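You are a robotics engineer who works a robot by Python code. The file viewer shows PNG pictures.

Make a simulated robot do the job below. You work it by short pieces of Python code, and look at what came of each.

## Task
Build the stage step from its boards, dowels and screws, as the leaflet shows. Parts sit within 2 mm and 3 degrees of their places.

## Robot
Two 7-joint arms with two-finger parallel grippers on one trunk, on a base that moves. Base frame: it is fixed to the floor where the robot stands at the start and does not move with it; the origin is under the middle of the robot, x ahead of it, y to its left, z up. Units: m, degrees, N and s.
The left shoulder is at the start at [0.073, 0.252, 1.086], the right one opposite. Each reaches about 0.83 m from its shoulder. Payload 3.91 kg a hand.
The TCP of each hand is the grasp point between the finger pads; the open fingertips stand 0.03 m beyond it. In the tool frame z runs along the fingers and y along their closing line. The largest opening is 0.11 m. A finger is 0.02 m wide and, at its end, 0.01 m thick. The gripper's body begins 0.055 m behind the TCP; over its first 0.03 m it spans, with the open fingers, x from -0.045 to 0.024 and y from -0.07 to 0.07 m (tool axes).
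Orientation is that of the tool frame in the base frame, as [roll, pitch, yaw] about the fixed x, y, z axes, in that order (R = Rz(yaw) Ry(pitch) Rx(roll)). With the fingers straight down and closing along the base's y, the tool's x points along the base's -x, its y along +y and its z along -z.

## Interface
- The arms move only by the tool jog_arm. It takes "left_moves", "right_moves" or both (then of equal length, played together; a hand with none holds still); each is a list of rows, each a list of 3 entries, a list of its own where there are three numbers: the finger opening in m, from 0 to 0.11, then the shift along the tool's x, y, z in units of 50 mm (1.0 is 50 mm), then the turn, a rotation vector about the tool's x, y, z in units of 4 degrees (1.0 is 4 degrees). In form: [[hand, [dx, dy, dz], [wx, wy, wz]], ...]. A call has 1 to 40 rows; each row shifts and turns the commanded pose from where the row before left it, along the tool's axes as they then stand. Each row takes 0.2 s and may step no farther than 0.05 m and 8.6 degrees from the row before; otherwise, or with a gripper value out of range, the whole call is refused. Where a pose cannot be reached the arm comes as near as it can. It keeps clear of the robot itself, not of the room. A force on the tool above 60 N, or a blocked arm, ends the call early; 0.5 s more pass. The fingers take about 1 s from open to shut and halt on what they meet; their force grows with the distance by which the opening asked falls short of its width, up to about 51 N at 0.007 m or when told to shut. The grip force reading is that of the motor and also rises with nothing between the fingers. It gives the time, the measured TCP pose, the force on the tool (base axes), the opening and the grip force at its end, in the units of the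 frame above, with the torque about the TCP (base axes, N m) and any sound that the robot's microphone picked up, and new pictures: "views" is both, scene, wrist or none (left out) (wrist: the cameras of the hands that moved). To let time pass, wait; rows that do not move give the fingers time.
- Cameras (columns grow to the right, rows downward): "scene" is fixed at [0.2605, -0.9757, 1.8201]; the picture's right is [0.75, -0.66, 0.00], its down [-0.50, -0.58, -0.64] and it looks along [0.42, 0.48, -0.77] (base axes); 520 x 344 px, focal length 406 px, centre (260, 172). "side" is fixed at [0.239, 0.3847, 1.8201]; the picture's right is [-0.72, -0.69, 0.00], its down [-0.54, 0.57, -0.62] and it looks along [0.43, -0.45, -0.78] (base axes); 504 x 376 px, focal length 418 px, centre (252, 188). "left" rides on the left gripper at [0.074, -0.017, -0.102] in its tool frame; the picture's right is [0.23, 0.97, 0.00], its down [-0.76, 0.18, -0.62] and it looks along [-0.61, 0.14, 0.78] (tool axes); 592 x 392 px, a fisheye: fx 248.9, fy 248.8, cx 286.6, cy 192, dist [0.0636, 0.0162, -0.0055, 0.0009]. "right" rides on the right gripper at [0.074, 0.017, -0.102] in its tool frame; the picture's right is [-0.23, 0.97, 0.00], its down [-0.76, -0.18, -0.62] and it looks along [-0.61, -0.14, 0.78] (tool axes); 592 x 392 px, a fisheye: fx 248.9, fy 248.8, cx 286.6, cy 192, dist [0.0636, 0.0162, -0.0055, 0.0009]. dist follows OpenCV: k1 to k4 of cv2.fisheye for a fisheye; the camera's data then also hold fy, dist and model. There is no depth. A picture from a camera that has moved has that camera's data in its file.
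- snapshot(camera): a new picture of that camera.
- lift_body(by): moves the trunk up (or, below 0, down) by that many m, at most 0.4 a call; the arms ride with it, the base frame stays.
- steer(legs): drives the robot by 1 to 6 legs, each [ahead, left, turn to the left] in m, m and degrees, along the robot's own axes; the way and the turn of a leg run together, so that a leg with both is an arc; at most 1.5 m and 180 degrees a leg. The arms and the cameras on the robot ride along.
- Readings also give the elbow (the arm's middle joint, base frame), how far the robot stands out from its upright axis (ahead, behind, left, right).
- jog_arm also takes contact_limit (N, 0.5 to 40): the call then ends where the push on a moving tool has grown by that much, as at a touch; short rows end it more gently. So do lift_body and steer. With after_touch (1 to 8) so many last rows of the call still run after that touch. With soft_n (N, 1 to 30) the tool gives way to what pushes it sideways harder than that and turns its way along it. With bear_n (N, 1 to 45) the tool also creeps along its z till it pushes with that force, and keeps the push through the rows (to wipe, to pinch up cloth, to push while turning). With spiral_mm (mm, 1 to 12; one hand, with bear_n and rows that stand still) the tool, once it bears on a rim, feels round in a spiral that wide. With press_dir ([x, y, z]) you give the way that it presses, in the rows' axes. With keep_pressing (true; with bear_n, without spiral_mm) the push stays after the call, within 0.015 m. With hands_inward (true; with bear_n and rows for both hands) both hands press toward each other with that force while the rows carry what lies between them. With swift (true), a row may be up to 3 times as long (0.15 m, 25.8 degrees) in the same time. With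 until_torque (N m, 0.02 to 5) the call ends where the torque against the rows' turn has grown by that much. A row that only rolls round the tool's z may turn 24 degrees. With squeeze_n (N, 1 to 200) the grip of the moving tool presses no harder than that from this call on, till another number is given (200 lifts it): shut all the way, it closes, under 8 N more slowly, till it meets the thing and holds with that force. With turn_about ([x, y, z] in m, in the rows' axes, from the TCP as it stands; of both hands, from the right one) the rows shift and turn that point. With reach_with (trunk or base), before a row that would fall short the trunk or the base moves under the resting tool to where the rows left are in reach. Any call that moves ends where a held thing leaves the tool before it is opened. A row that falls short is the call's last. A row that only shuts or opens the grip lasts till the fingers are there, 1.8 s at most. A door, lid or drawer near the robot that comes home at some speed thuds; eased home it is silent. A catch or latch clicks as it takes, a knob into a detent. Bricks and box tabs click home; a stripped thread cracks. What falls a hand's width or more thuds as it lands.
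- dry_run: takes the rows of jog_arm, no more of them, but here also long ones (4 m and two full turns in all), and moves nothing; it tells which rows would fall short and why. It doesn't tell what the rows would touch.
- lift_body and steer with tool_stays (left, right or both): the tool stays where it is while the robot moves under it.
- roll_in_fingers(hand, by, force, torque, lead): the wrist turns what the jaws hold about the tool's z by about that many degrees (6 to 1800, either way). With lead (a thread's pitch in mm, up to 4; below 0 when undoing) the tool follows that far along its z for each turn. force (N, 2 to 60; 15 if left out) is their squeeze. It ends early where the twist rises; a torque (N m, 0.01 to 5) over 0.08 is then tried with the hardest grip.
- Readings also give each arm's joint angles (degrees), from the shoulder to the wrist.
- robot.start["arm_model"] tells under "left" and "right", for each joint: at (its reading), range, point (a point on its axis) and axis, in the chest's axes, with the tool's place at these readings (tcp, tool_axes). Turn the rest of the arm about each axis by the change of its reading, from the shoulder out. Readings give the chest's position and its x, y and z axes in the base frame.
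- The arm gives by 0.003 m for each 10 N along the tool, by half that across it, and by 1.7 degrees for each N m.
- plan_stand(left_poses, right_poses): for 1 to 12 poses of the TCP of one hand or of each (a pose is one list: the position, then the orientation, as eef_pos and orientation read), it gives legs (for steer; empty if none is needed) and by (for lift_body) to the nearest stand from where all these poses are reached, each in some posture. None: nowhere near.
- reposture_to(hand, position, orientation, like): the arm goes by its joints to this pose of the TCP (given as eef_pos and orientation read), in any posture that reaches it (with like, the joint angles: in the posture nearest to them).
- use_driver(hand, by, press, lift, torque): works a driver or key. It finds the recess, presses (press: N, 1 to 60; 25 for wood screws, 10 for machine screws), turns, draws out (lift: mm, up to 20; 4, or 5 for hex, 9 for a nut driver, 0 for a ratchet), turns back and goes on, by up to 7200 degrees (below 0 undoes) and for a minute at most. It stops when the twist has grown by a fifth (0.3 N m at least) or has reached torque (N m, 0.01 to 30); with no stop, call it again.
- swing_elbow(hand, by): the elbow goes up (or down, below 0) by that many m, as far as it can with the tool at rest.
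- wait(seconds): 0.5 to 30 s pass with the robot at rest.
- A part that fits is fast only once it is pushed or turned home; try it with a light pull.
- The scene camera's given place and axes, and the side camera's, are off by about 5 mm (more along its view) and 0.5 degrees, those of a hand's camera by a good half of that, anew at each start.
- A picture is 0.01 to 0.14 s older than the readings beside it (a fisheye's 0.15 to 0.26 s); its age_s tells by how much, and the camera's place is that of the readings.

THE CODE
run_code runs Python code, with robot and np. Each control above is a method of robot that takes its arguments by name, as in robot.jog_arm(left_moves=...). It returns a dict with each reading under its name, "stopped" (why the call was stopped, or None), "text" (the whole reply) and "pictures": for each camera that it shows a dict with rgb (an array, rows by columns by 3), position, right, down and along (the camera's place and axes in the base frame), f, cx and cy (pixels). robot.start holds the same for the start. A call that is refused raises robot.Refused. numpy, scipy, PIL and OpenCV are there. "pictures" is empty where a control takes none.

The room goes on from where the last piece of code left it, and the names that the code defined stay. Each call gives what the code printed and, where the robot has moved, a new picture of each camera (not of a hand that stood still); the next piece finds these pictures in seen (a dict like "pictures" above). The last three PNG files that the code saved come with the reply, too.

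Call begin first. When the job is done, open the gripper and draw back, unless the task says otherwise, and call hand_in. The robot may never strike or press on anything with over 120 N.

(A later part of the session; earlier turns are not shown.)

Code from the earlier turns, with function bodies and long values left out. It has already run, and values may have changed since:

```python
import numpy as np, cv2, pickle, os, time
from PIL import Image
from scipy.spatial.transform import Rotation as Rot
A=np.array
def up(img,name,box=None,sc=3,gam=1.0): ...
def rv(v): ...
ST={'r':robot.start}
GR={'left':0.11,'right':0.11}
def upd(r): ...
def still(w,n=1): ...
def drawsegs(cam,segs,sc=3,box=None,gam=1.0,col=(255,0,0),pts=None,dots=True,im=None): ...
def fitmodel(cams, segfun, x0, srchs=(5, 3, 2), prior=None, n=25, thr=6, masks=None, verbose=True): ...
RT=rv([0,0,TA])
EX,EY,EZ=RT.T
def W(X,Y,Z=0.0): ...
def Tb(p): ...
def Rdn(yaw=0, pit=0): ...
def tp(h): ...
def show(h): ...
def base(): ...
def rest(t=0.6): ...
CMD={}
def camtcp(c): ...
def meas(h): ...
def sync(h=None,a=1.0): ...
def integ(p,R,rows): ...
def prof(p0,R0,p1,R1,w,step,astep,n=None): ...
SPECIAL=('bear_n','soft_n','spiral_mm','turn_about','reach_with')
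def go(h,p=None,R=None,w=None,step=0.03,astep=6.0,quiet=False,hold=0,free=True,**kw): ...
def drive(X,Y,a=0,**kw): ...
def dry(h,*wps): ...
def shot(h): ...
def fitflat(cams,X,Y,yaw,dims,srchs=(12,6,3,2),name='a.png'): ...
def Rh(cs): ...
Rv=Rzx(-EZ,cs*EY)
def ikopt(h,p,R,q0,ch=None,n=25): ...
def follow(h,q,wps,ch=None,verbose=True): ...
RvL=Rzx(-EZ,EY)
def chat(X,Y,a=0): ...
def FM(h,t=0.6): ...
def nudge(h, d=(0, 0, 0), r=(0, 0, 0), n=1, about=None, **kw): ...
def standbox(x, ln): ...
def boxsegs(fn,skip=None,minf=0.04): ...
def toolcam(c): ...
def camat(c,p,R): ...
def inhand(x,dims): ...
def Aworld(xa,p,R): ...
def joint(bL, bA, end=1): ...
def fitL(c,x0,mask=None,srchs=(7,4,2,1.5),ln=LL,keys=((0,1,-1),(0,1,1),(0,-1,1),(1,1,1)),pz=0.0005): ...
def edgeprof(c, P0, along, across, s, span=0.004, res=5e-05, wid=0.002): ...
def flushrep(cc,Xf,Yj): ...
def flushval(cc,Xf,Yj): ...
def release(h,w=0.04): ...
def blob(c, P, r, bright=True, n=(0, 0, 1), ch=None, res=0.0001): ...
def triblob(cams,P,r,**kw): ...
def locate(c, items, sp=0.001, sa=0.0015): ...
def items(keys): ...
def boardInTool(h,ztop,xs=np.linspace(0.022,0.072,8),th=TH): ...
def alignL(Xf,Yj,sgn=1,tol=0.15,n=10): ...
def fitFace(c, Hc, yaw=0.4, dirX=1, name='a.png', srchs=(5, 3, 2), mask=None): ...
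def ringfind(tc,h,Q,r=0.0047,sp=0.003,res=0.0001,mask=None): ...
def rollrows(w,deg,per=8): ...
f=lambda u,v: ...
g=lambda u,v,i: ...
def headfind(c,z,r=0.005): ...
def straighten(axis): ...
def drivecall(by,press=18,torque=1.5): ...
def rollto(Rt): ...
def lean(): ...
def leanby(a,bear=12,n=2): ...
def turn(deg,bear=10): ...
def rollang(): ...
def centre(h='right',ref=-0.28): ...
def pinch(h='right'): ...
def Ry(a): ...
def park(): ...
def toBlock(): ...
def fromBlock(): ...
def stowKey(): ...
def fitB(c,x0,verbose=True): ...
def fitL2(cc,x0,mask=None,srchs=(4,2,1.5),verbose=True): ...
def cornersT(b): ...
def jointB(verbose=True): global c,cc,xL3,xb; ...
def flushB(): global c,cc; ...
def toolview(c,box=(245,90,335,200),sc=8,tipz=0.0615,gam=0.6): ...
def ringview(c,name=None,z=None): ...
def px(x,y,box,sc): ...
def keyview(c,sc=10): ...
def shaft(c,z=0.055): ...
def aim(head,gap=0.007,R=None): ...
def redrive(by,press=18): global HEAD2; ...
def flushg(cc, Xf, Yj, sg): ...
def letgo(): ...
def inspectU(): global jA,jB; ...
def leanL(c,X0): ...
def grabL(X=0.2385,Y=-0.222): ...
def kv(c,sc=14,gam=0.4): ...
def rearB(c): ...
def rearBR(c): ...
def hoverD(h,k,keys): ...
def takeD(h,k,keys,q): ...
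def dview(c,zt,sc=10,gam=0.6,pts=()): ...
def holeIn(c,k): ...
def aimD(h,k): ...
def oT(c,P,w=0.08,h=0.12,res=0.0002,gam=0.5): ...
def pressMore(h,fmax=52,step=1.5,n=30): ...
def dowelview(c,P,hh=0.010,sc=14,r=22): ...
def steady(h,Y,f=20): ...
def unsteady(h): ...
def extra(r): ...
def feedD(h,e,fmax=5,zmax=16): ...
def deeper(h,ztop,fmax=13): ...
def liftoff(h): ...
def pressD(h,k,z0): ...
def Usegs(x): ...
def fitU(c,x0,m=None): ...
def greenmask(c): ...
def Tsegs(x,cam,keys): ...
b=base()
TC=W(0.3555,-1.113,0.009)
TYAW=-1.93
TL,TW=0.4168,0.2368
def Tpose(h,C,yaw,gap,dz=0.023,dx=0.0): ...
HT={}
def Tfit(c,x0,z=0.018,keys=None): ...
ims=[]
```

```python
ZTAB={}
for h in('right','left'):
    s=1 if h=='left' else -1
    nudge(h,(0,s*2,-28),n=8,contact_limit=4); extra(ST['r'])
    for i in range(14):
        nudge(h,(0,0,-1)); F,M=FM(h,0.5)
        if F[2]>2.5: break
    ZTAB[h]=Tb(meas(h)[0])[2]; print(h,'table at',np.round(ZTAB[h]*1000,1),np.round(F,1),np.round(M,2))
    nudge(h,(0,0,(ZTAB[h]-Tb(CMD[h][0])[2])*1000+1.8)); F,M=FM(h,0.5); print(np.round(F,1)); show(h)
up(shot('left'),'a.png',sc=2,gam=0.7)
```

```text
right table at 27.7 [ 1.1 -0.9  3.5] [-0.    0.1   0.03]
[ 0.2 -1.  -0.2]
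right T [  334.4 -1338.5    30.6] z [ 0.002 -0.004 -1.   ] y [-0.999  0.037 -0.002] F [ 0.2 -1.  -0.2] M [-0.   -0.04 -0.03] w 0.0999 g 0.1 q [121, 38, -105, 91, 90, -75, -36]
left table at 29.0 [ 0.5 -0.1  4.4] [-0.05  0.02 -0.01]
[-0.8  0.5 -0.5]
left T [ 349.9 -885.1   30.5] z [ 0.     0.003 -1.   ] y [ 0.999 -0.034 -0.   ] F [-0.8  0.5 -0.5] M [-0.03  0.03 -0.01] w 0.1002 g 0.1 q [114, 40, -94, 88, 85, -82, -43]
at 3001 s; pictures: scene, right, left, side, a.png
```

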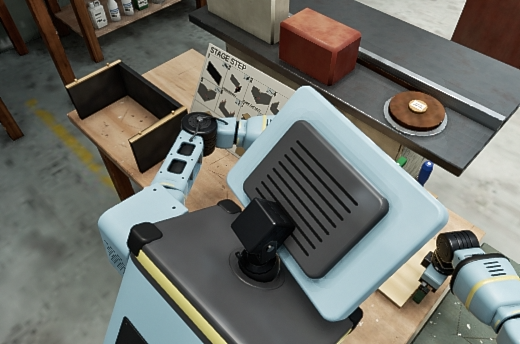

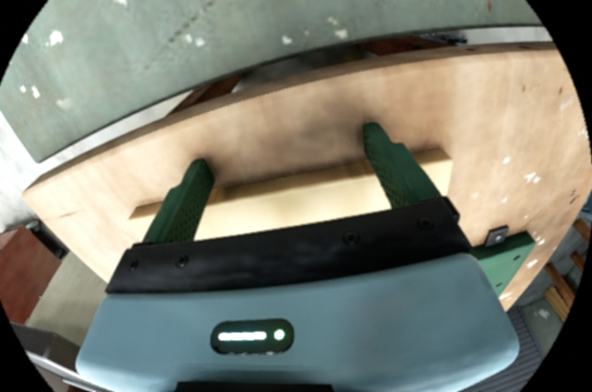

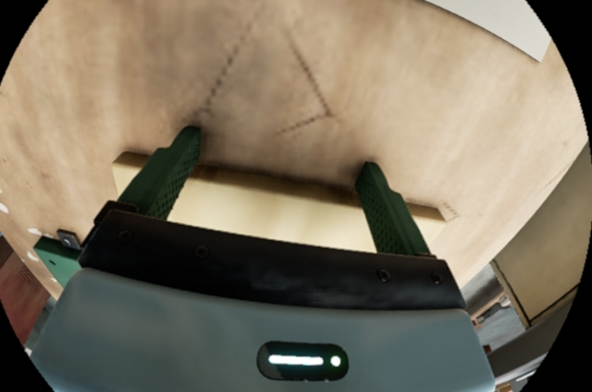

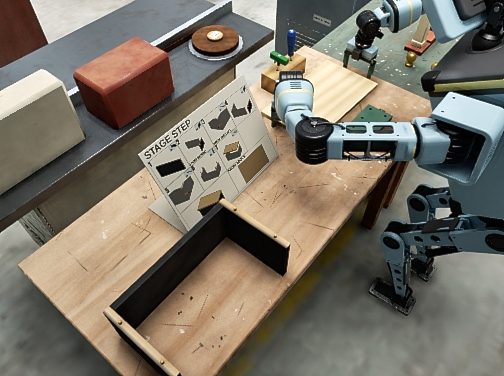

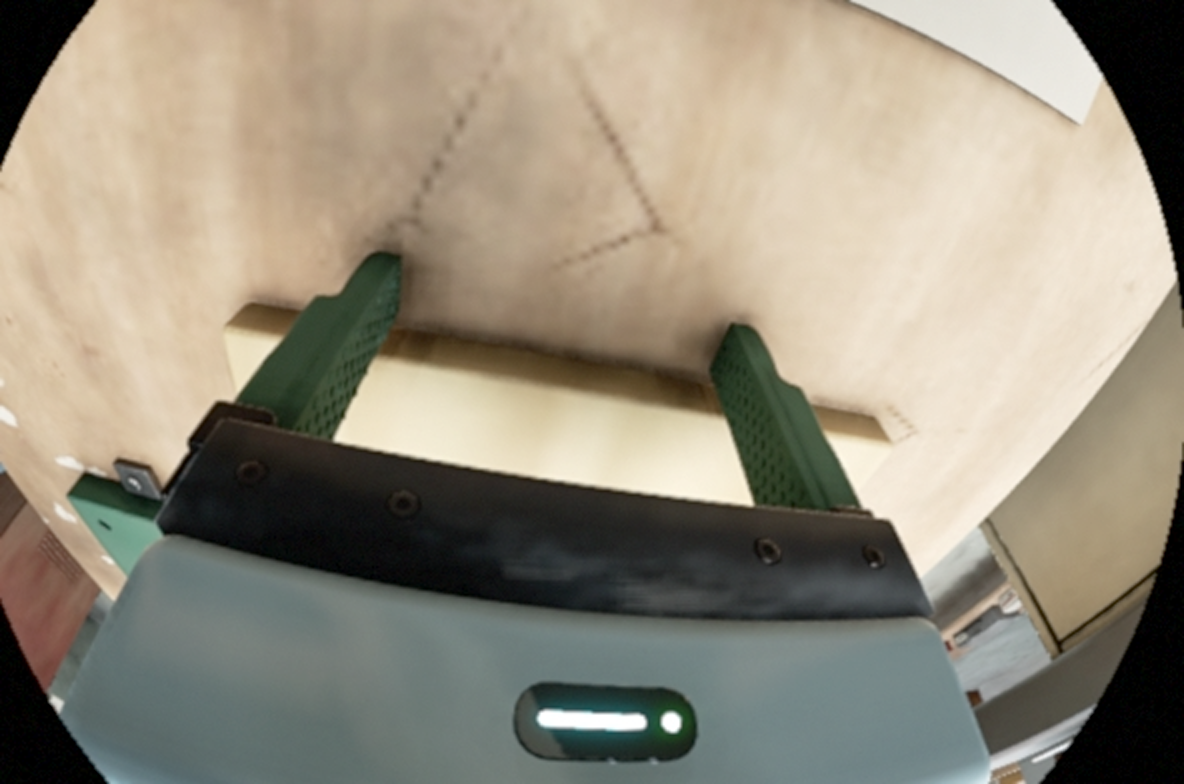

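```python
def dual(dl=(0,0,0),dr=None,rot=(0,0,0),about=None,n=1,rl=(0,0,0),rr=(0,0,0),hold=0,**kw):
    # shifts in mm (table axes) of each hand; rot (deg, table axes) of both about a point; rl, rr turns of each hand in place
    dr=dl if dr is None else dr; rows={}; dR=RT@rv(rot)@RT.T
    about=(CMD['left'][0]+CMD['right'][0])/2 if about is None else about
    for h,d,r_ in(('left',dl,rl),('right',dr,rr)):
        p,R=CMD[h]; wt=np.ones(n)
        if n>3: wt[0]=wt[-1]=0.5
        cum=np.cumsum(wt/wt.sum()); rws=[]; pa,Ra=p,R
        for a in cum:
            Ra_=RT@rv(A(rot,float)*a)@RT.T; pb=about+Ra_@(p-about)+RT@A(d,float)*a/1000; Rb_=RT@rv(A(r_,float)*a)@RT.T@Ra_@R
            rws+=prof(pa,Ra,pb,Rb_,GR[h],1,1,1); pa,Ra=pb,Rb_
        rows[h]=rws+still(GR[h],hold)
    r=upd(robot.jog_arm(left_moves=rows['left'],right_moves=rows['right'],views='none',**kw)); extra(r)
    if r['stopped'] or 'out of reach' in r['text'] or any(k in kw for k in SPECIAL): sync()
    else:
        for h in rows: CMD[h]=integ(*CMD[h],rows[h])
    return r
def both(t=0.5,pr=True):
    r=rest(t); extra(r); o={}
    for h in('left','right'): o[h]=(RT.T@A(r[h+'_ft_force']),RT.T@A(r[h+'_torque']))
    if pr: print('L',np.round(tp('left')*1000,1),np.round(o['left'][0],1),np.round(o['left'][1],2),'| R',np.round(tp('right')*1000,1),np.round(o['right'][0],1),np.round(o['right'][1],2))
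    return o
ay=rv([0,0,TYAW])@A([0,1.,0])
dual(-ay*4,ay*4,n=2); o=both()
for i in range(20):
    dual(-ay*1,ay*1); o=both()
    if (o['left'][0][1]-o['right'][0][1])/2>24: break
show('left'); show('right')
```

```text
L [ 349.8 -889.3   30.8] [-0.3  0.5  1. ] [0.01 0.05 0.03] | R [  337.6 -1334.8    30.6] [ 1.  -0.3  0. ] [ 0.02 -0.    0.02]
L [ 350.4 -889.8   30.7] [ 0.3  0.2 -0.3] [-0.02  0.   -0.02] | R [  335.6 -1333.5    30.8] [-1.1  0.2 -0.2] [-0.02  0.02  0.03]
L [ 349.3 -891.7   31.8] [0.5 2.  0.3] [ 0.02 -0.    0.03] | R [  334.7 -1332.4    30.3] [-0.2 -0.3 -0.7] [ 0.01 -0.04  0.  ]
L [ 349.3 -891.7   31.9] [1.6 5.4 0.5] [ 0.11 -0.01  0.03] | R [  335.1 -1332.     30.4] [ 1.4 -2.1  0.1] [0.01 0.03 0.13]
L [ 349.3 -891.8   31.9] [-1.4  6.8  3.1] [0.12 0.   0.04] | R [  335.1 -1331.8    30.4] [ 1.  -4.5  0.1] [-0.08  0.02  0.21]
L [ 349.3 -891.7   31.8] [0.6 7.6 0.5] [ 0.13  0.02 -0.11] | R [  334.9 -1331.9    30.4] [ 1.  -5.2  0.6] [-0.1   0.02  0.03]
L [ 349.3 -891.8   31.8] [ 1.4 11.2 -0.2] [ 0.19  0.03 -0.13] | R [  334.9 -1331.9    30.4] [ 0.1 -7.4  1.3] [-0.09 -0.01  0.09]
L [ 349.3 -891.8   31.8] [ 1.4 10.5  0.1] [ 0.16  0.03 -0.13] | R [  334.9 -1331.8    30.4] [ -0.5 -10.6   0.2] [-0.11 -0.01  0.12]
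L [ 349.3 -891.8   31.9] [ 1.2 14.4  1.3] [ 0.2   0.01 -0.17] | R [  334.9 -1331.8    30.4] [ -0.6 -13.2   1.7] [-0.18 -0.03  0.14]
L [ 349.3 -891.8   31.9] [ 1.2 14.9  0.5] [ 0.23 -0.01 -0.14] | R [  334.9 -1331.8    30.4] [ -1.4 -14.    1.9] [-0.21 -0.03  0.12]
L [ 349.2 -891.9   31.9] [ 1.2 16.8  1.3] [ 0.23  0.01 -0.19] | R [  334.9 -1331.7    30.5] [ -1.1 -16.6   0.8] [-0.22 -0.05  0.18]
L [ 349.2 -892.    31.9] [ 1.9 19.9  1.2] [ 0.31 -0.01 -0.21] | R [  334.9 -1331.7    30.5] [ -1.1 -19.3   2.5] [-0.28 -0.07  0.21]
L [ 349.2 -892.    32. ] [ 1.1 22.8  1.4] [ 0.34 -0.03 -0.25] | R [  334.9 -1331.6    30.5] [ -1.4 -21.1   2.6] [-0.26 -0.07  0.24]
L [ 349.2 -892.1   32. ] [ 1.3 24.8 -0.3] [ 0.4 -0.1 -0.3] | R [  334.9 -1331.6    30.5] [ -2.1 -23.5   2.6] [-0.28 -0.04  0.2 ]
left T [ 349.2 -892.1   32. ] z [ 0.002  0.023 -1.   ] y [ 1.    -0.031  0.002] F [ 1.3 24.8 -0.3] M [ 0.4 -0.1 -0.3] w 0.1006 g 0.0 q [114, 38, -94, 88, 84, -83, -42]
right T [  334.9 -1331.6    30.5] z [ 0.001 -0.023 -1.   ] y [-0.999  0.032 -0.002] F [ -2.1 -23.5   2.6] M [-0.28 -0.04  0.2 ] w 0.0999 g 0.1 q [121, 37, -105, 90, 90, -76, -35]
at 3016 s; pictures: scene, right, left, side
```

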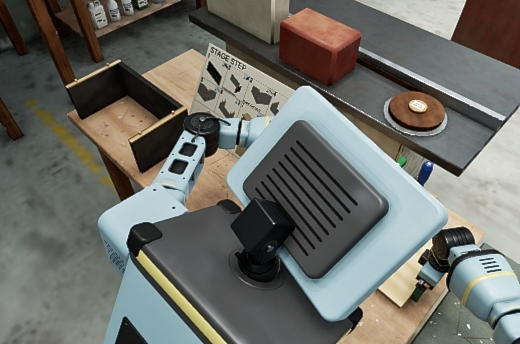

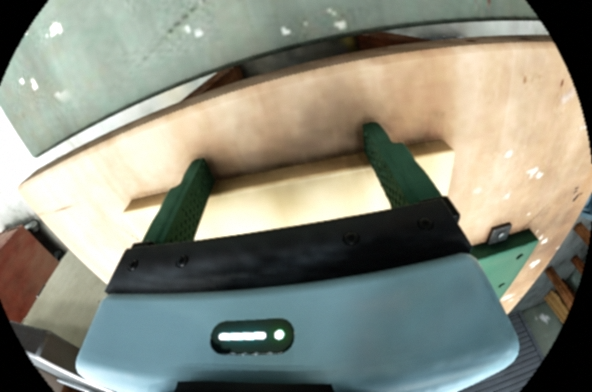

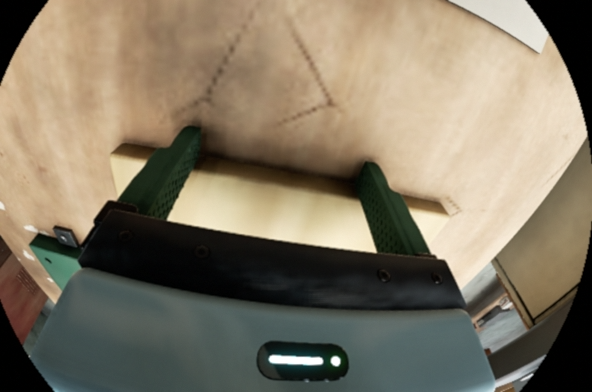

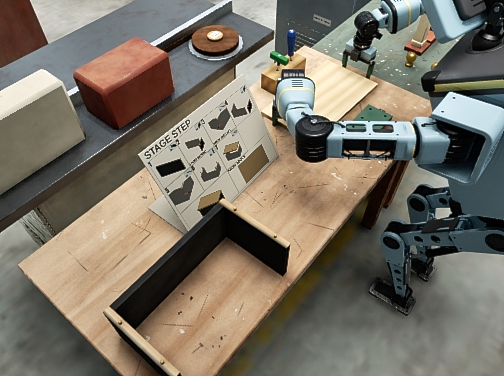

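```python
import inspect
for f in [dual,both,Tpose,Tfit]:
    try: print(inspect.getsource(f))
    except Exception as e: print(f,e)
import glob
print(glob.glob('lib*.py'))
both()
```

```text
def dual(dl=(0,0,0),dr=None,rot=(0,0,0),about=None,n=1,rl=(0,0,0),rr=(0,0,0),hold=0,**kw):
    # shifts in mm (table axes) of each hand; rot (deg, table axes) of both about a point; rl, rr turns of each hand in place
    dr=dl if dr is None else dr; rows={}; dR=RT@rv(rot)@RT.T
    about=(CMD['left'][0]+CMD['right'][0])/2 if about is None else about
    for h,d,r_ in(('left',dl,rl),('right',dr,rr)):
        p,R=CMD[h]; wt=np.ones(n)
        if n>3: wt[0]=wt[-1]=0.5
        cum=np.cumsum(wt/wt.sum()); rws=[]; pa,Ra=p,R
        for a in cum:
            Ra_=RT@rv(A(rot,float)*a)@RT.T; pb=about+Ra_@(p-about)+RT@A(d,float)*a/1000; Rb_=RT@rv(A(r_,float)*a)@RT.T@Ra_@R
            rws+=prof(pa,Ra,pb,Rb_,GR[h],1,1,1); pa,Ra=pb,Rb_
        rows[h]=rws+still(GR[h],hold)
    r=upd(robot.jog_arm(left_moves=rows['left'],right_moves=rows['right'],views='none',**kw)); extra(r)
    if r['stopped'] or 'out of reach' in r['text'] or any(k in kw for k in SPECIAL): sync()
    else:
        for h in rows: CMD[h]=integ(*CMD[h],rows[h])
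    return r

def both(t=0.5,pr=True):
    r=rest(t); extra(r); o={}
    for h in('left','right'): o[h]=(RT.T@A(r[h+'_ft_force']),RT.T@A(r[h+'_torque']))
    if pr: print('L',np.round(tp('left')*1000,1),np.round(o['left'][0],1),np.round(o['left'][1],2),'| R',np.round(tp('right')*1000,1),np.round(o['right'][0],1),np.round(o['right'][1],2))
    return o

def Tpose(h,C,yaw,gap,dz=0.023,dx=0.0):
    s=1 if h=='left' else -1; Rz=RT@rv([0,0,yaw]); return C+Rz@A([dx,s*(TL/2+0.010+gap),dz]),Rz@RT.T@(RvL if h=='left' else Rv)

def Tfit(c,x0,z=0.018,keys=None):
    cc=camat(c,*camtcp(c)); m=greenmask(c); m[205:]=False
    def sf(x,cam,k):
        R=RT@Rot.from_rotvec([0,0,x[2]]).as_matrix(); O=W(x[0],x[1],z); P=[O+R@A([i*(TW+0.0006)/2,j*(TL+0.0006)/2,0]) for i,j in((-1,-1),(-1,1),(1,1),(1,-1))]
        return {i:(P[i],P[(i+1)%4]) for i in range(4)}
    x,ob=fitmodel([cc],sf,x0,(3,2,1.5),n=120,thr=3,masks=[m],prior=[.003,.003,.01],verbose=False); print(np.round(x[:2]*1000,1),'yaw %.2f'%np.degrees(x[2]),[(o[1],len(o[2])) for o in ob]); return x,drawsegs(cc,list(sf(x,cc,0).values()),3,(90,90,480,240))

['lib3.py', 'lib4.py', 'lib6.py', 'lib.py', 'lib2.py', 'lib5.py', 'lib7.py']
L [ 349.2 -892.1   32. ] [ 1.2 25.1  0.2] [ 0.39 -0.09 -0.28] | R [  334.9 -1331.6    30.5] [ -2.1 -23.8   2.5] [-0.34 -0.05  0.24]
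at 3016 s; pictures: scene, side
```

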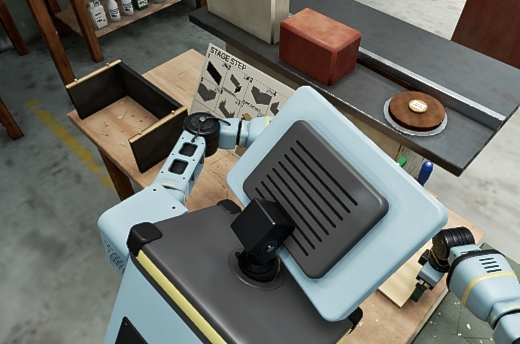

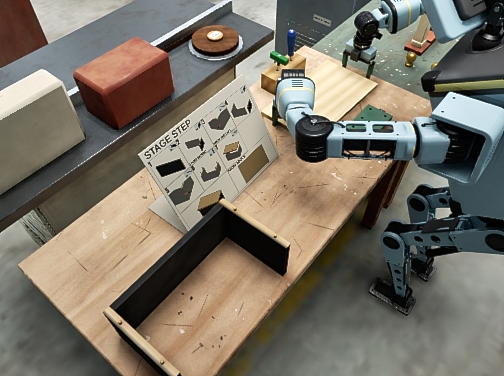

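```python
dual(dl=(0,0,1.5),n=2,rl=(0,0,0)); both()
dual(dl=(0,0,2.5),n=2); both()
dual(dl=(0,0,3),n=2); both()
dual(dl=(0,0,4),n=2); both()
for h in('left','right'): print(h,np.round(Tb(CMD[h][0])*1000,1)); show(h)
```

```text
L [ 349.2 -892.1   32. ] [-0.5 23.7 -1.3] [ 0.42 -0.12 -0.29] | R [  334.9 -1331.6    30.5] [ -2.9 -22.1   0. ] [-0.33 -0.06  0.26]
L [ 349.3 -891.9   32.3] [ 0.2 21.2 -5.3] [ 0.41 -0.06 -0.21] | R [  336.4 -1331.5    31.6] [ -1.9 -23.   -3.6] [-0.41 -0.07  0.25]
L [ 349.9 -893.1   33.8] [ 0.9 22.3 -5.6] [ 0.41  0.08 -0.27] | R [  337.8 -1331.5    32.2] [ -0.4 -23.   -5.7] [-0.41  0.08  0.23]
L [ 350.2 -891.9   37. ] [ 0.4 24.  -5.9] [ 0.46  0.07 -0.29] | R [  336.7 -1331.2    36.4] [ -1.5 -23.4  -5.8] [-0.34  0.12  0.22]
left [ 350.5 -903.1   41.8]
left T [ 350.2 -891.9   37. ] z [-0.006  0.026 -1.   ] y [ 0.999 -0.032 -0.007] F [ 0.4 24.  -5.9] M [ 0.46  0.07 -0.29] w 0.1006 g 0.1 q [114, 38, -93, 87, 85, -84, -42]
right [  336.6 -1321.8    40.5]
right T [  336.7 -1331.2    36.4] z [-0.008 -0.024 -1.   ] y [-0.999  0.032  0.007] F [ -1.5 -23.4  -5.8] M [-0.34  0.12  0.22] w 0.0999 g 0.0 q [122, 37, -104, 90, 90, -78, -35]
at 3021 s; pictures: scene, right, left, side
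```

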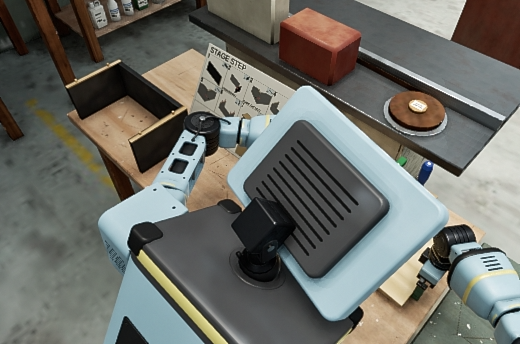

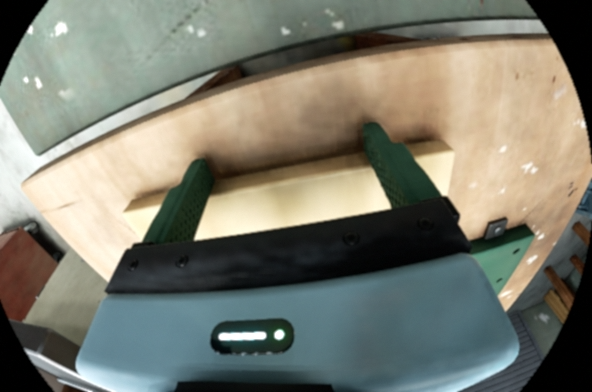

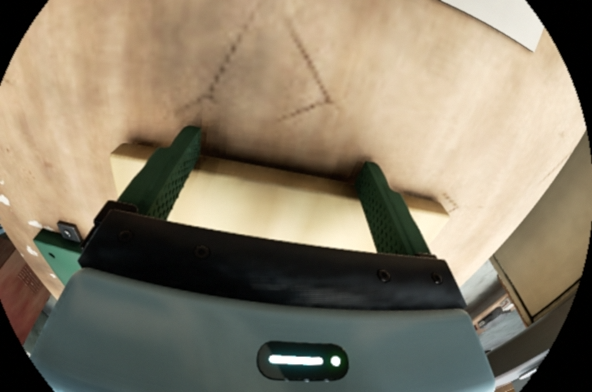

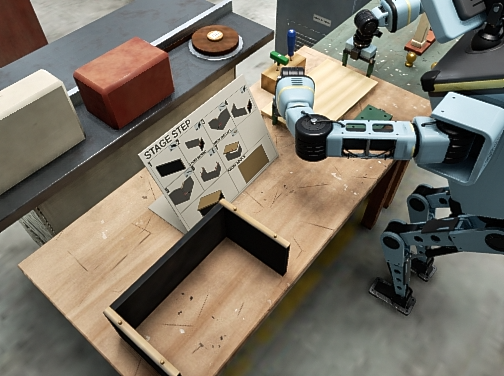

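```python
dual(dl=(0,-1.5,3),dr=(0,1.5,3),n=2,rl=(-0.5,0,0),rr=(0.5,0,0)); both()
c0={h:shot(h) for h in('left','right')}
both(10)
c1={h:shot(h) for h in('left','right')}
from PIL import Image
rows=[]
for h in('left','right'):
    a=c0[h]['rgb'][110:240,90:480].astype(np.float32); b=c1[h]['rgb'][110:240,90:480].astype(np.float32)
    rows.append(np.hstack([cv2.resize(x,None,fx=2,fy=2,interpolation=cv2.INTER_CUBIC) for x in (b,128+3*(b-a))]))
Image.fromarray(np.clip(np.vstack(rows),0,255).astype(np.uint8)).save('d.png')
```

```text
L [ 349.6 -891.    39.6] [ 0.5 26.3 -6. ] [ 0.5   0.08 -0.2 ] | R [  336.6 -1331.1    37.6] [ -0.8 -25.4  -6.3] [-0.42  0.05  0.35]
L [ 349.7 -891.1   39.5] [ 0.9 25.4 -6. ] [ 0.49  0.09 -0.26] | R [  336.6 -1331.2    37.6] [ -1.2 -26.7  -6.1] [-0.45  0.03  0.35]
at 3034 s; pictures: scene, side, d.png
```

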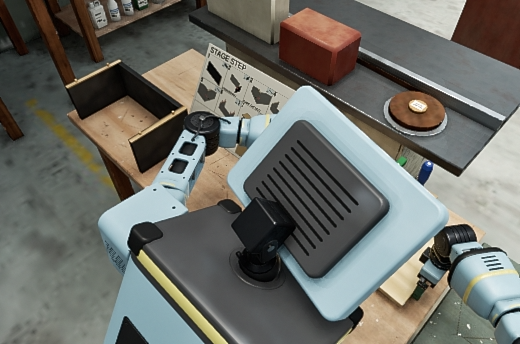

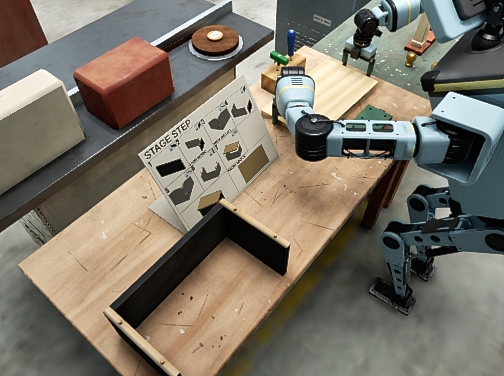

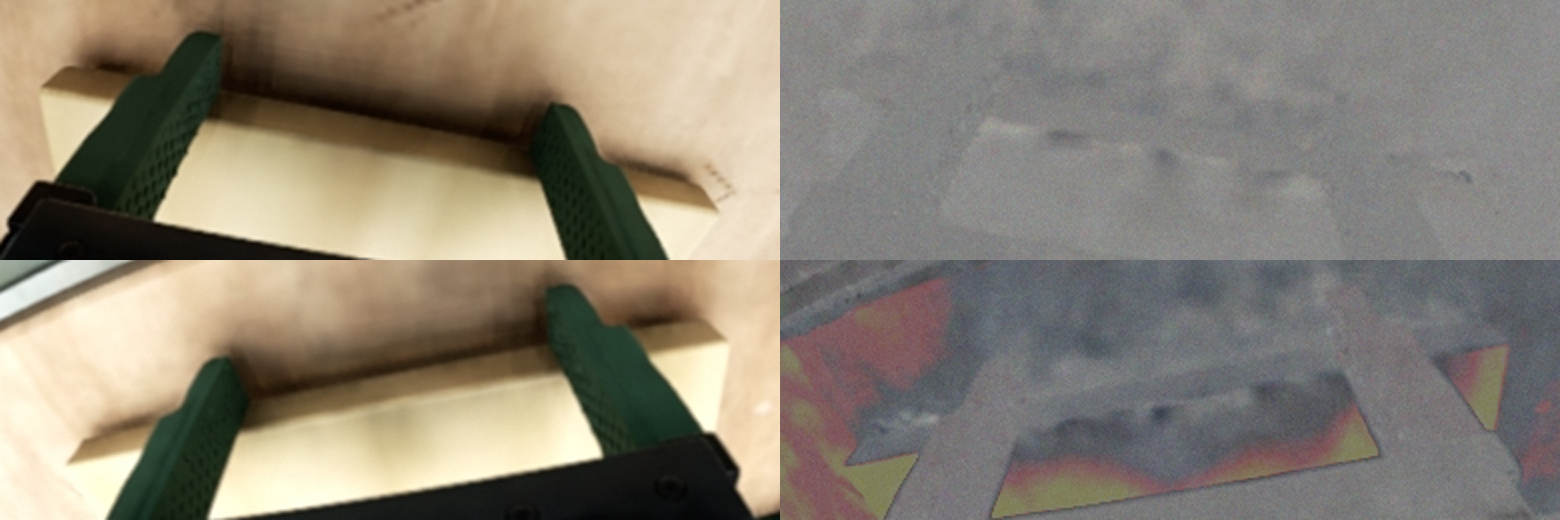

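```python
dual(dl=(0,0,15),n=4); both()
dual(dl=(-10,0,20),n=5); both()
dual(dl=(-50,0,5),n=8); both()
```

```text
L [ 349.1 -892.    54.4] [ 0.7 26.3 -6.6] [ 0.5   0.02 -0.26] | R [  336.  -1331.7    53.5] [ -1.5 -27.   -5.4] [-0.45  0.12  0.34]
L [ 340.9 -892.    74.5] [ 0.5 27.4 -5. ] [ 0.53  0.05 -0.36] | R [  326.8 -1331.     74.2] [ -1.8 -27.9  -4.5] [-0.48  0.14  0.3 ]
L [ 290.6 -891.9   79.3] [ 1.7 31.9 -6.4] [ 0.6   0.06 -0.32] | R [  276.8 -1331.9    79. ] [ -1.4 -31.9  -6.4] [-0.51  0.14  0.31]
at 3040 s; pictures: scene, right, left, side
```

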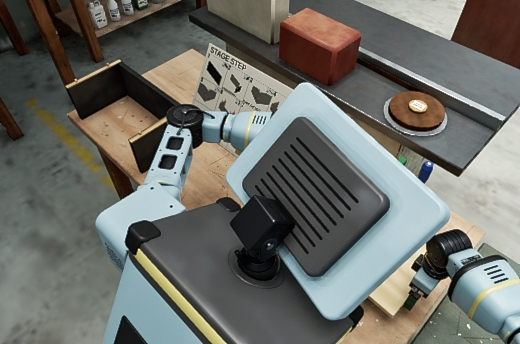

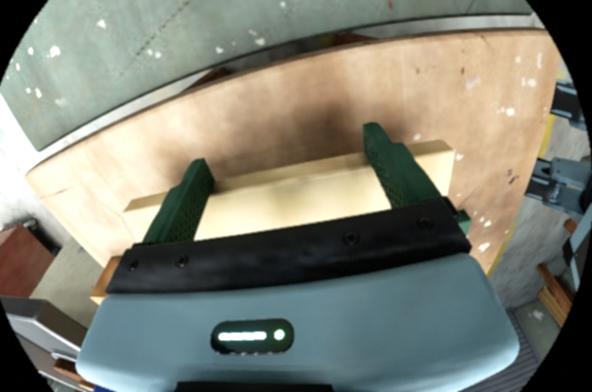

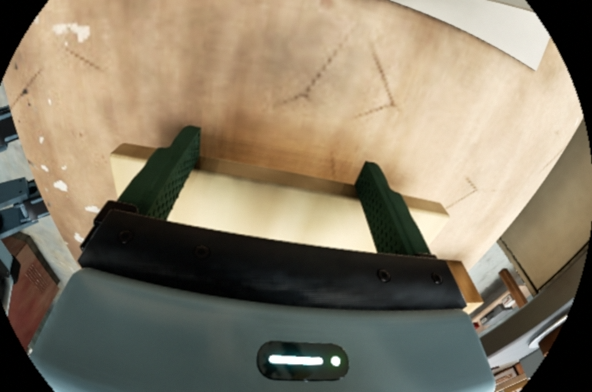

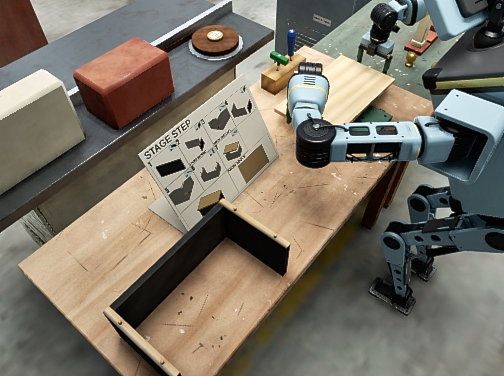

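```python
dual(dl=(55,0,-5),n=8); both()
dual(dl=(0,0,-34),n=7); both()
r=upd(robot.steer(legs=[[-0.012,0.0,0.0]])); print(base(),r['stopped']); extra(r); both(1.0); both(2.0)
```

```text
L [ 346.5 -892.6   74.7] [ 0.4 27.6 -6.8] [ 0.52  0.06 -0.29] | R [  333.7 -1331.     73.9] [ -0.8 -27.9  -4.9] [-0.46  0.07  0.33]
L [ 346.3 -891.9   40.9] [ 0.6 27.6 -5.5] [ 0.5   0.03 -0.34] | R [  330.5 -1331.4    39.2] [ -1.4 -27.7  -5.1] [-0.47  0.1   0.23]
[-0.2353 -1.1203 -0.0492] None
L [ 333.9 -891.4   40.6] [ 0.4 28.  -5.3] [ 0.54  0.02 -0.32] | R [  319.3 -1331.3    40. ] [ -1.  -28.3  -5.3] [-0.47  0.12  0.29]
L [ 333.9 -891.4   40.6] [ 1.2 27.9 -5.2] [ 0.51  0.05 -0.34] | R [  319.3 -1331.3    40. ] [ -1.1 -27.1  -5.9] [-0.51  0.11  0.27]
at 3049 s; pictures: scene, right, left, side
```

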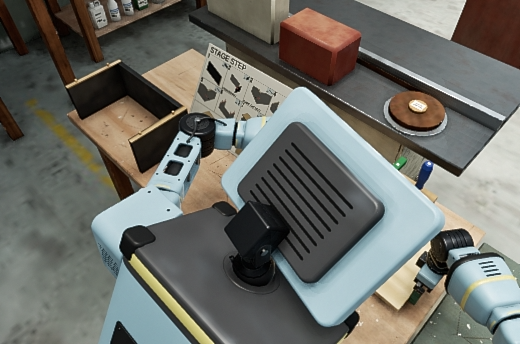

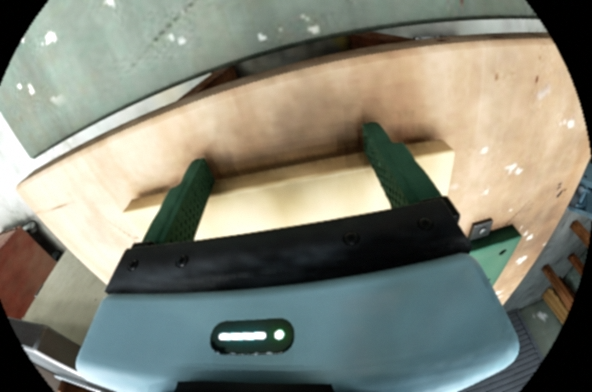

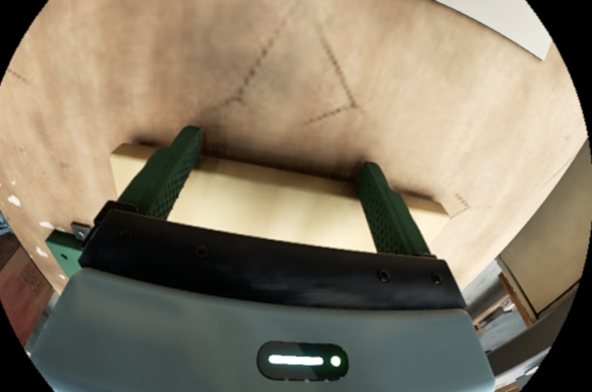

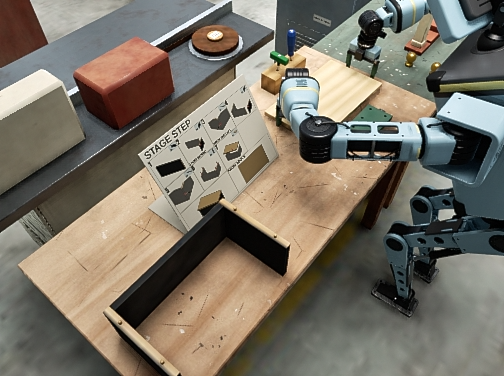

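```python
for h in CMD: CMD[h]=(CMD[h][0]+RT@A([-0.012,0,0]),CMD[h][1])
def mid():
    pl,pr=[meas(h)[0] for h in('left','right')]; d=RT.T@(pl-pr); return (pl+pr)/2,np.degrees(np.arctan2(-d[0],d[1]))
def carry(X,Y,a=0,**kw):
    m0,y0=mid(); b0=base(); d=rv([0,0,-b0[2]])@A([X-b0[0],Y-b0[1],0]); da=a-b0[2]
    r=upd(robot.steer(legs=[[float(d[0]),float(d[1]),float(da)]],**kw)); extra(r); both(0.7); m1,y1=mid(); b1=base()
    dR=rv([0,0,0.5*(y1-y0)+0.5*(b1[2]-b0[2])])
    for h in CMD: CMD[h]=(m1+dR@(CMD[h][0]-m0),dR@CMD[h][1])
    print('base',b1,r['stopped'],'mid',np.round(Tb(m1)*1000,1),'yaw %.2f'%y1); return r
dual(dl=(0,0,1),n=1); both()
dual(dl=(0,0,3),n=2); both()
print(ST['r']['text'])
```

```text
L [ 333.9 -891.4   40.6] [ 0.8 28.  -6.7] [ 0.5   0.07 -0.32] | R [  319.3 -1331.3    40. ] [ -0.9 -28.1  -5.5] [-0.44  0.04  0.27]
L [ 334.4 -892.1   45.3] [ 0.9 28.  -5.6] [ 0.54  0.05 -0.28] | R [  319.5 -1331.     43.6] [ -0.8 -28.2  -5.7] [-0.44  0.1   0.31]
clock: 3051.4
left_eef_pos: [0.872, -0.4717, 0.8263]
left_orientation: [-179.5, -1.6, 92.3]
left_ft_force: [-1.1, 28.0, -5.6]
left_mean force: [-1.25, 28.29, -5.89]
left_torque: [0.53, 0.09, -0.28]
left_gripper_width: 0.1006
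left_finger_force: 0.0
left_joint angles: [114.3, 38.8, -92.9, 88.4, 84.5, -84.5, -41.5]
left_elbow: [0.6388, -0.279, 1.0554]
right_eef_pos: [0.8889, -0.9105, 0.8246]
right_orientation: [179.6, -1.2, -87.8]
right_ft_force: [1.2, -28.2, -5.7]
right_mean force: [1.45, -28.02, -5.44]
right_torque: [-0.45, 0.07, 0.31]
right_gripper_width: 0.0999
right_finger_force: 0.0
right_joint angles: [121.3, 37.6, -103.6, 91.6, 89.9, -77.9, -34.3]
right_elbow: [0.7066, -1.1423, 1.0819]
trunk travel left (down, up): [-0.352, 0.162]
robot x, y, heading: [0.3203, -0.7405, 4.1]
stands out: [0.633, 0.305, 0.506, 0.506]
chest position: [0.3779, -0.7332, 1.0983]
chest axes: [[0.8582, 0.0588, -0.5099], [-0.0684, 0.9977, 0.0], [0.5087, 0.0349, 0.8603]]
stops so far: 1, the hardest at 79 N
at 3051 s; pictures: scene, right, left, side
```

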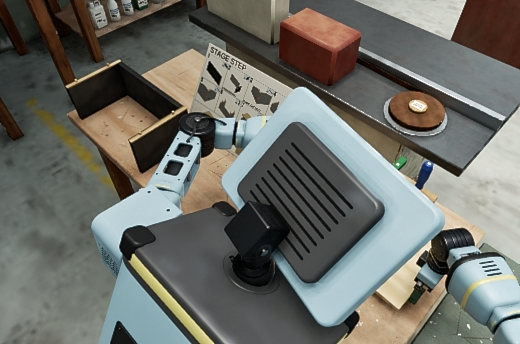

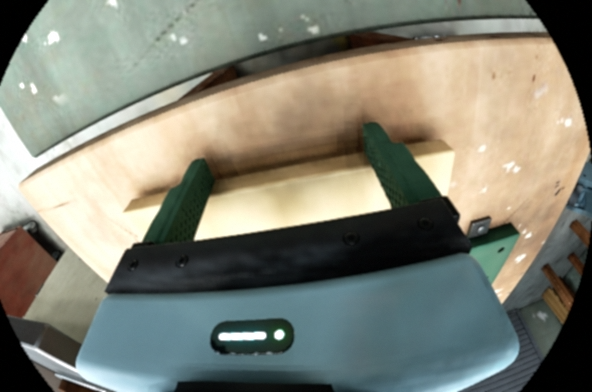

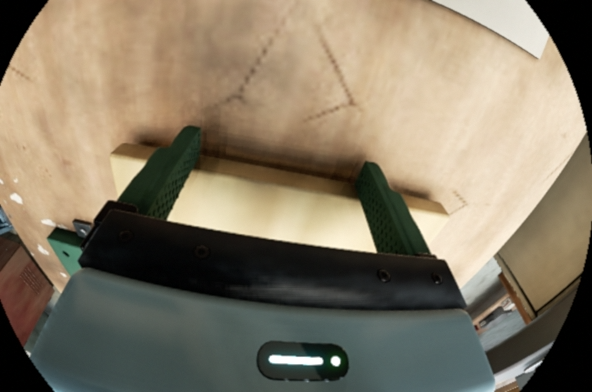

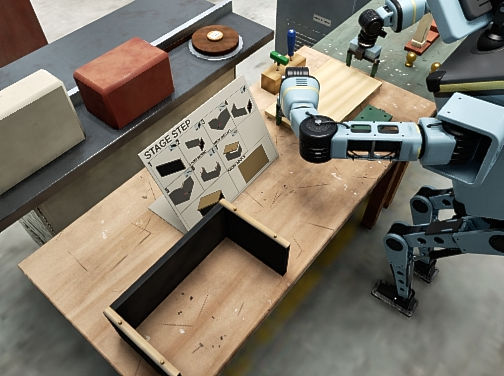

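```python
def clift(by,**kw):
    m0,y0=mid(); r=upd(robot.lift_body(by=by,**kw)); extra(r); both(0.7); m1,y1=mid()
    for h in CMD: CMD[h]=(CMD[h][0]+m1-m0,CMD[h][1])
    print(r['stopped'],'mid',np.round(Tb(m1)*1000,1),'yaw %.2f'%y1,r['trunk travel left (down, up)'] if 'trunk travel left (down, up)' in r else ''); return r
dual(dl=(0,0,-6),n=2); both()
clift(0.012)
def drydual(*ds):
    kw={}
    for h in('left','right'):
        p0,R0=CMD[h]; rows=[]
        for d in ds:
            p=p0+RT@A(d,float); rows+=prof(p0,R0,p,R0,GR[h],1,1,4); p0=p
        kw[h+'_moves']=rows
    print(robot.dry_run(**kw)['text'])
drydual((0,0,0.05),(-0.05,0,0.13))
```

```text
L [ 333.9 -893.1   38.6] [ 0.9 28.9 -5.6] [ 0.51  0.02 -0.35] | R [  319.9 -1330.6    36.6] [ -0.9 -28.3  -6.1] [-0.48  0.08  0.28]
L [ 334.5 -891.2   50.8] [ 0.9 28.5 -6.4] [ 0.57  0.07 -0.37] | R [  320.2 -1331.6    50.3] [ -0.3 -29.4  -5.2] [-0.49  0.03  0.32]
None mid [  328.1 -1112.2    50.1] yaw -1.96 [-0.364, 0.15]
every row is in reach
at 3054 s; pictures: scene, right, left, side
```

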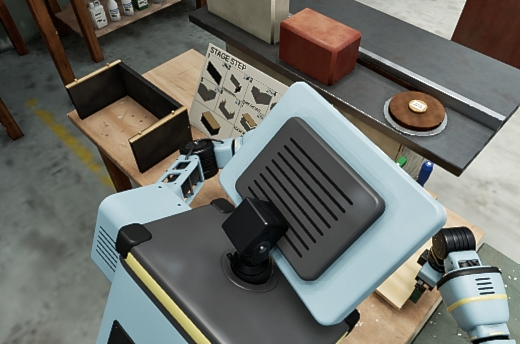

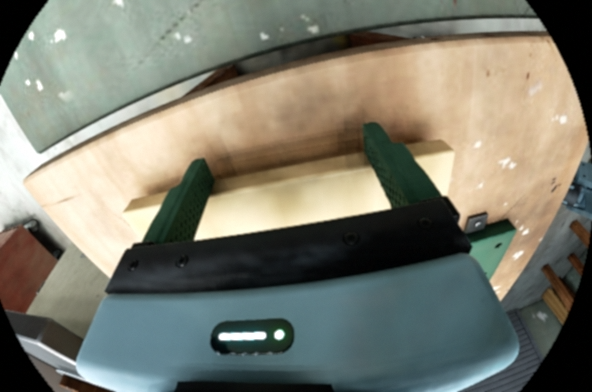

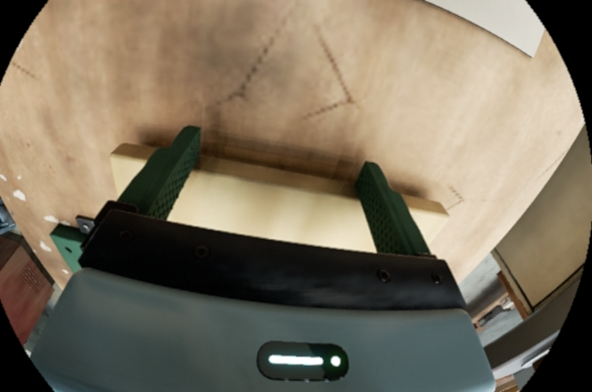

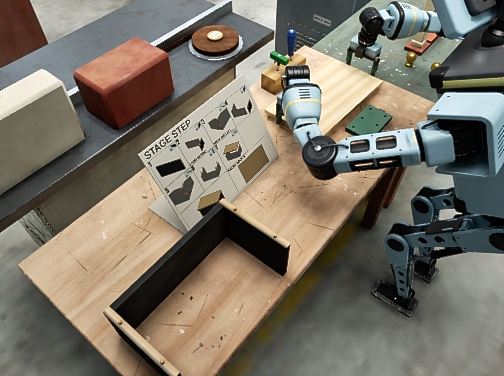

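```python
print(ST['r']['chest position'],ST['r']['chest axes']); show('left'); show('right')
drydual((0,0,0.04),(-0.10,0,0.02),(-0.04,0,0.12))
dual(dl=(0,0,40),n=7); both()
dual(dl=(-50,0,10),n=8); both()
```

```text
[0.3766, -0.7341, 1.1097] [[0.8656, 0.0593, -0.4972], [-0.0684, 0.9977, 0.0], [0.4961, 0.034, 0.8676]]
left T [ 334.5 -891.2   50.8] z [-0.006  0.023 -1.   ] y [ 1.    -0.03  -0.007] F [ 0.9 28.5 -6.4] M [ 0.57  0.07 -0.37] w 0.1006 g 0.6 q [93, 35, -62, 88, 67, -101, -46]
right T [  320.2 -1331.6    50.3] z [-0.008 -0.019 -1.   ] y [-0.999  0.032  0.007] F [ -0.3 -29.4  -5.2] M [-0.49  0.03  0.32] w 0.0999 g 0.1 q [96, 36, -68, 91, 70, -98, -38]
every row is in reach
L [ 334.5 -890.1   89. ] [ 0.8 29.6 -6.8] [ 0.55  0.12 -0.39] | R [  319.4 -1330.9    90.8] [ -0.8 -29.   -4.9] [-0.48  0.06  0.38]
L [ 283.2 -892.3  101.5] [ 0.9 33.2 -6. ] [ 0.63  0.08 -0.37] | R [  269.2 -1330.8   100.5] [ -0.8 -33.   -5.7] [-0.55  0.09  0.38]
at 3059 s; pictures: scene, right, left, side
```

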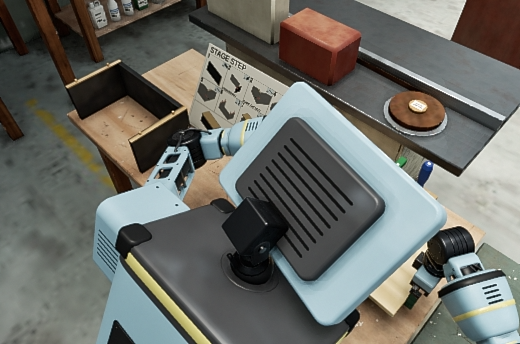

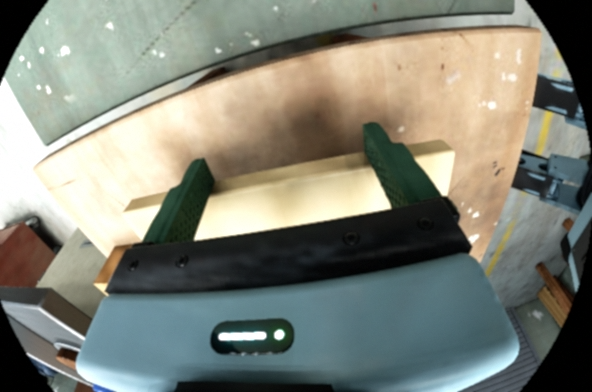

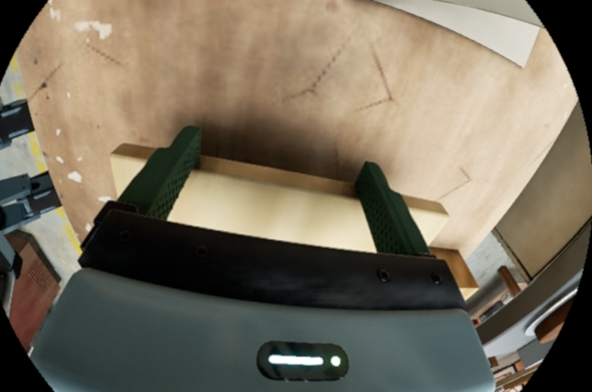

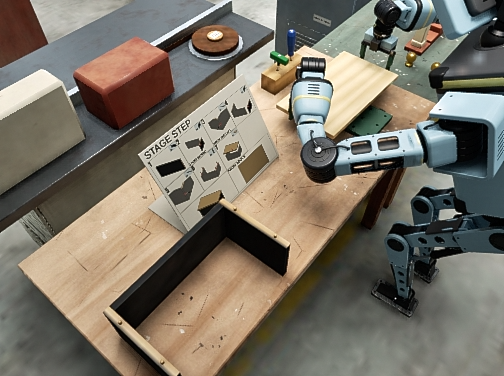

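```python
carry(-0.385,-1.115,0)
clift(0.07)
show('left'); show('right')
```

```text
L [ 136.  -884.2  100.1] [ 0.1 33.2 -4.7] [ 0.6   0.05 -0.39] | R [  121.5 -1323.1   100.7] [ -0.9 -33.3  -5.7] [-0.54  0.1   0.35]
base [-0.382  -1.113  -0.0492] None mid [  129.3 -1104.4   100.7] yaw -1.81
L [ 135.  -885.6  170.9] [ 1.7 33.7 -5.7] [ 0.57  0.11 -0.43] | R [  122.6 -1325.    171. ] [ -0.2 -33.4  -5.8] [-0.57  0.08  0.46]
None mid [  129.2 -1104.7   171.2] yaw -1.59 [-0.434, 0.081]
left T [ 135.  -885.6  170.9] z [-0.005  0.023 -1.   ] y [ 1.    -0.027 -0.005] F [ 1.7 33.7 -5.7] M [ 0.57  0.11 -0.43] w 0.1006 g 0.3 q [84, 37, -55, 98, 68, -110, -41]
right T [  122.6 -1325.    171. ] z [-0.006 -0.024 -1.   ] y [-1.     0.029  0.005] F [ -0.2 -33.4  -5.8] M [-0.57  0.08  0.46] w 0.0999 g 0.4 q [86, 37, -57, 101, 70, -110, -34]
at 3064 s; pictures: scene, right, left, side
```

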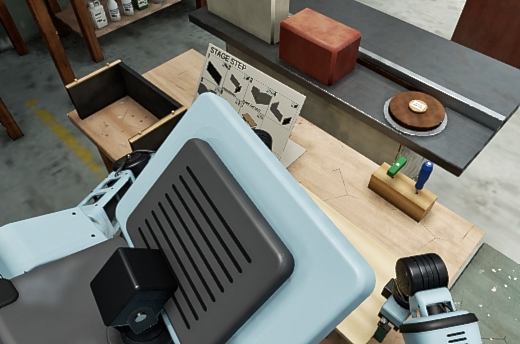

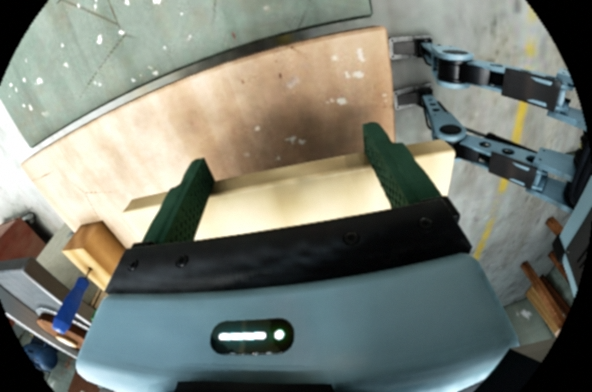

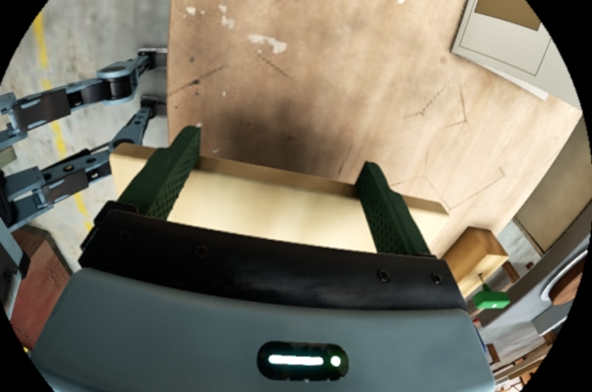

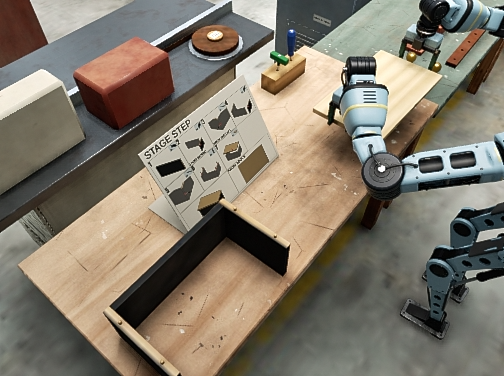

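```python
clift(0.03)
dual(dl=(0,0,20),n=5); both()
carry(-0.385,-0.72,0)
show('left'); show('right')
```

```text
L [ 135.8 -884.   200.6] [ 0.4 33.5 -6.5] [ 0.58  0.07 -0.41] | R [  122.2 -1322.9   201.7] [ -1.8 -32.7  -5.5] [-0.52  0.06  0.48]
None mid [  129.2 -1104.5   201.2] yaw -1.96 [-0.464, 0.051]
L [ 134.8 -884.7  221.4] [ 1.1 34.3 -6.2] [ 0.62  0.1  -0.43] | R [  122.9 -1324.    218.8] [ -0.8 -33.7  -5.9] [-0.52  0.09  0.47]
L [ 130.7 -492.7  221.5] [ 1.7 32.9 -6.4] [ 0.62  0.09 -0.39] | R [ 120.  -932.9  220.8] [ -0.3 -32.8  -5.4] [-0.55  0.06  0.5 ]
base [-0.3865 -0.7275  0.1508] None mid [ 125.6 -714.4  221.1] yaw -1.37
left T [ 130.7 -492.7  221.5] z [-0.008  0.025 -1.   ] y [ 1.    -0.023 -0.009] F [ 1.7 32.9 -6.4] M [ 0.62  0.09 -0.39] w 0.1006 g 0.1 q [84, 36, -57, 95, 70, -110, -42]
right T [ 120.  -932.9  220.8] z [-0.011 -0.024 -1.   ] y [-1.     0.022  0.01 ] F [ -0.3 -32.8  -5.4] M [-0.55  0.06  0.5 ] w 0.0999 g 0.1 q [84, 36, -58, 98, 71, -110, -35]
at 3072 s; pictures: scene, right, left, side
```

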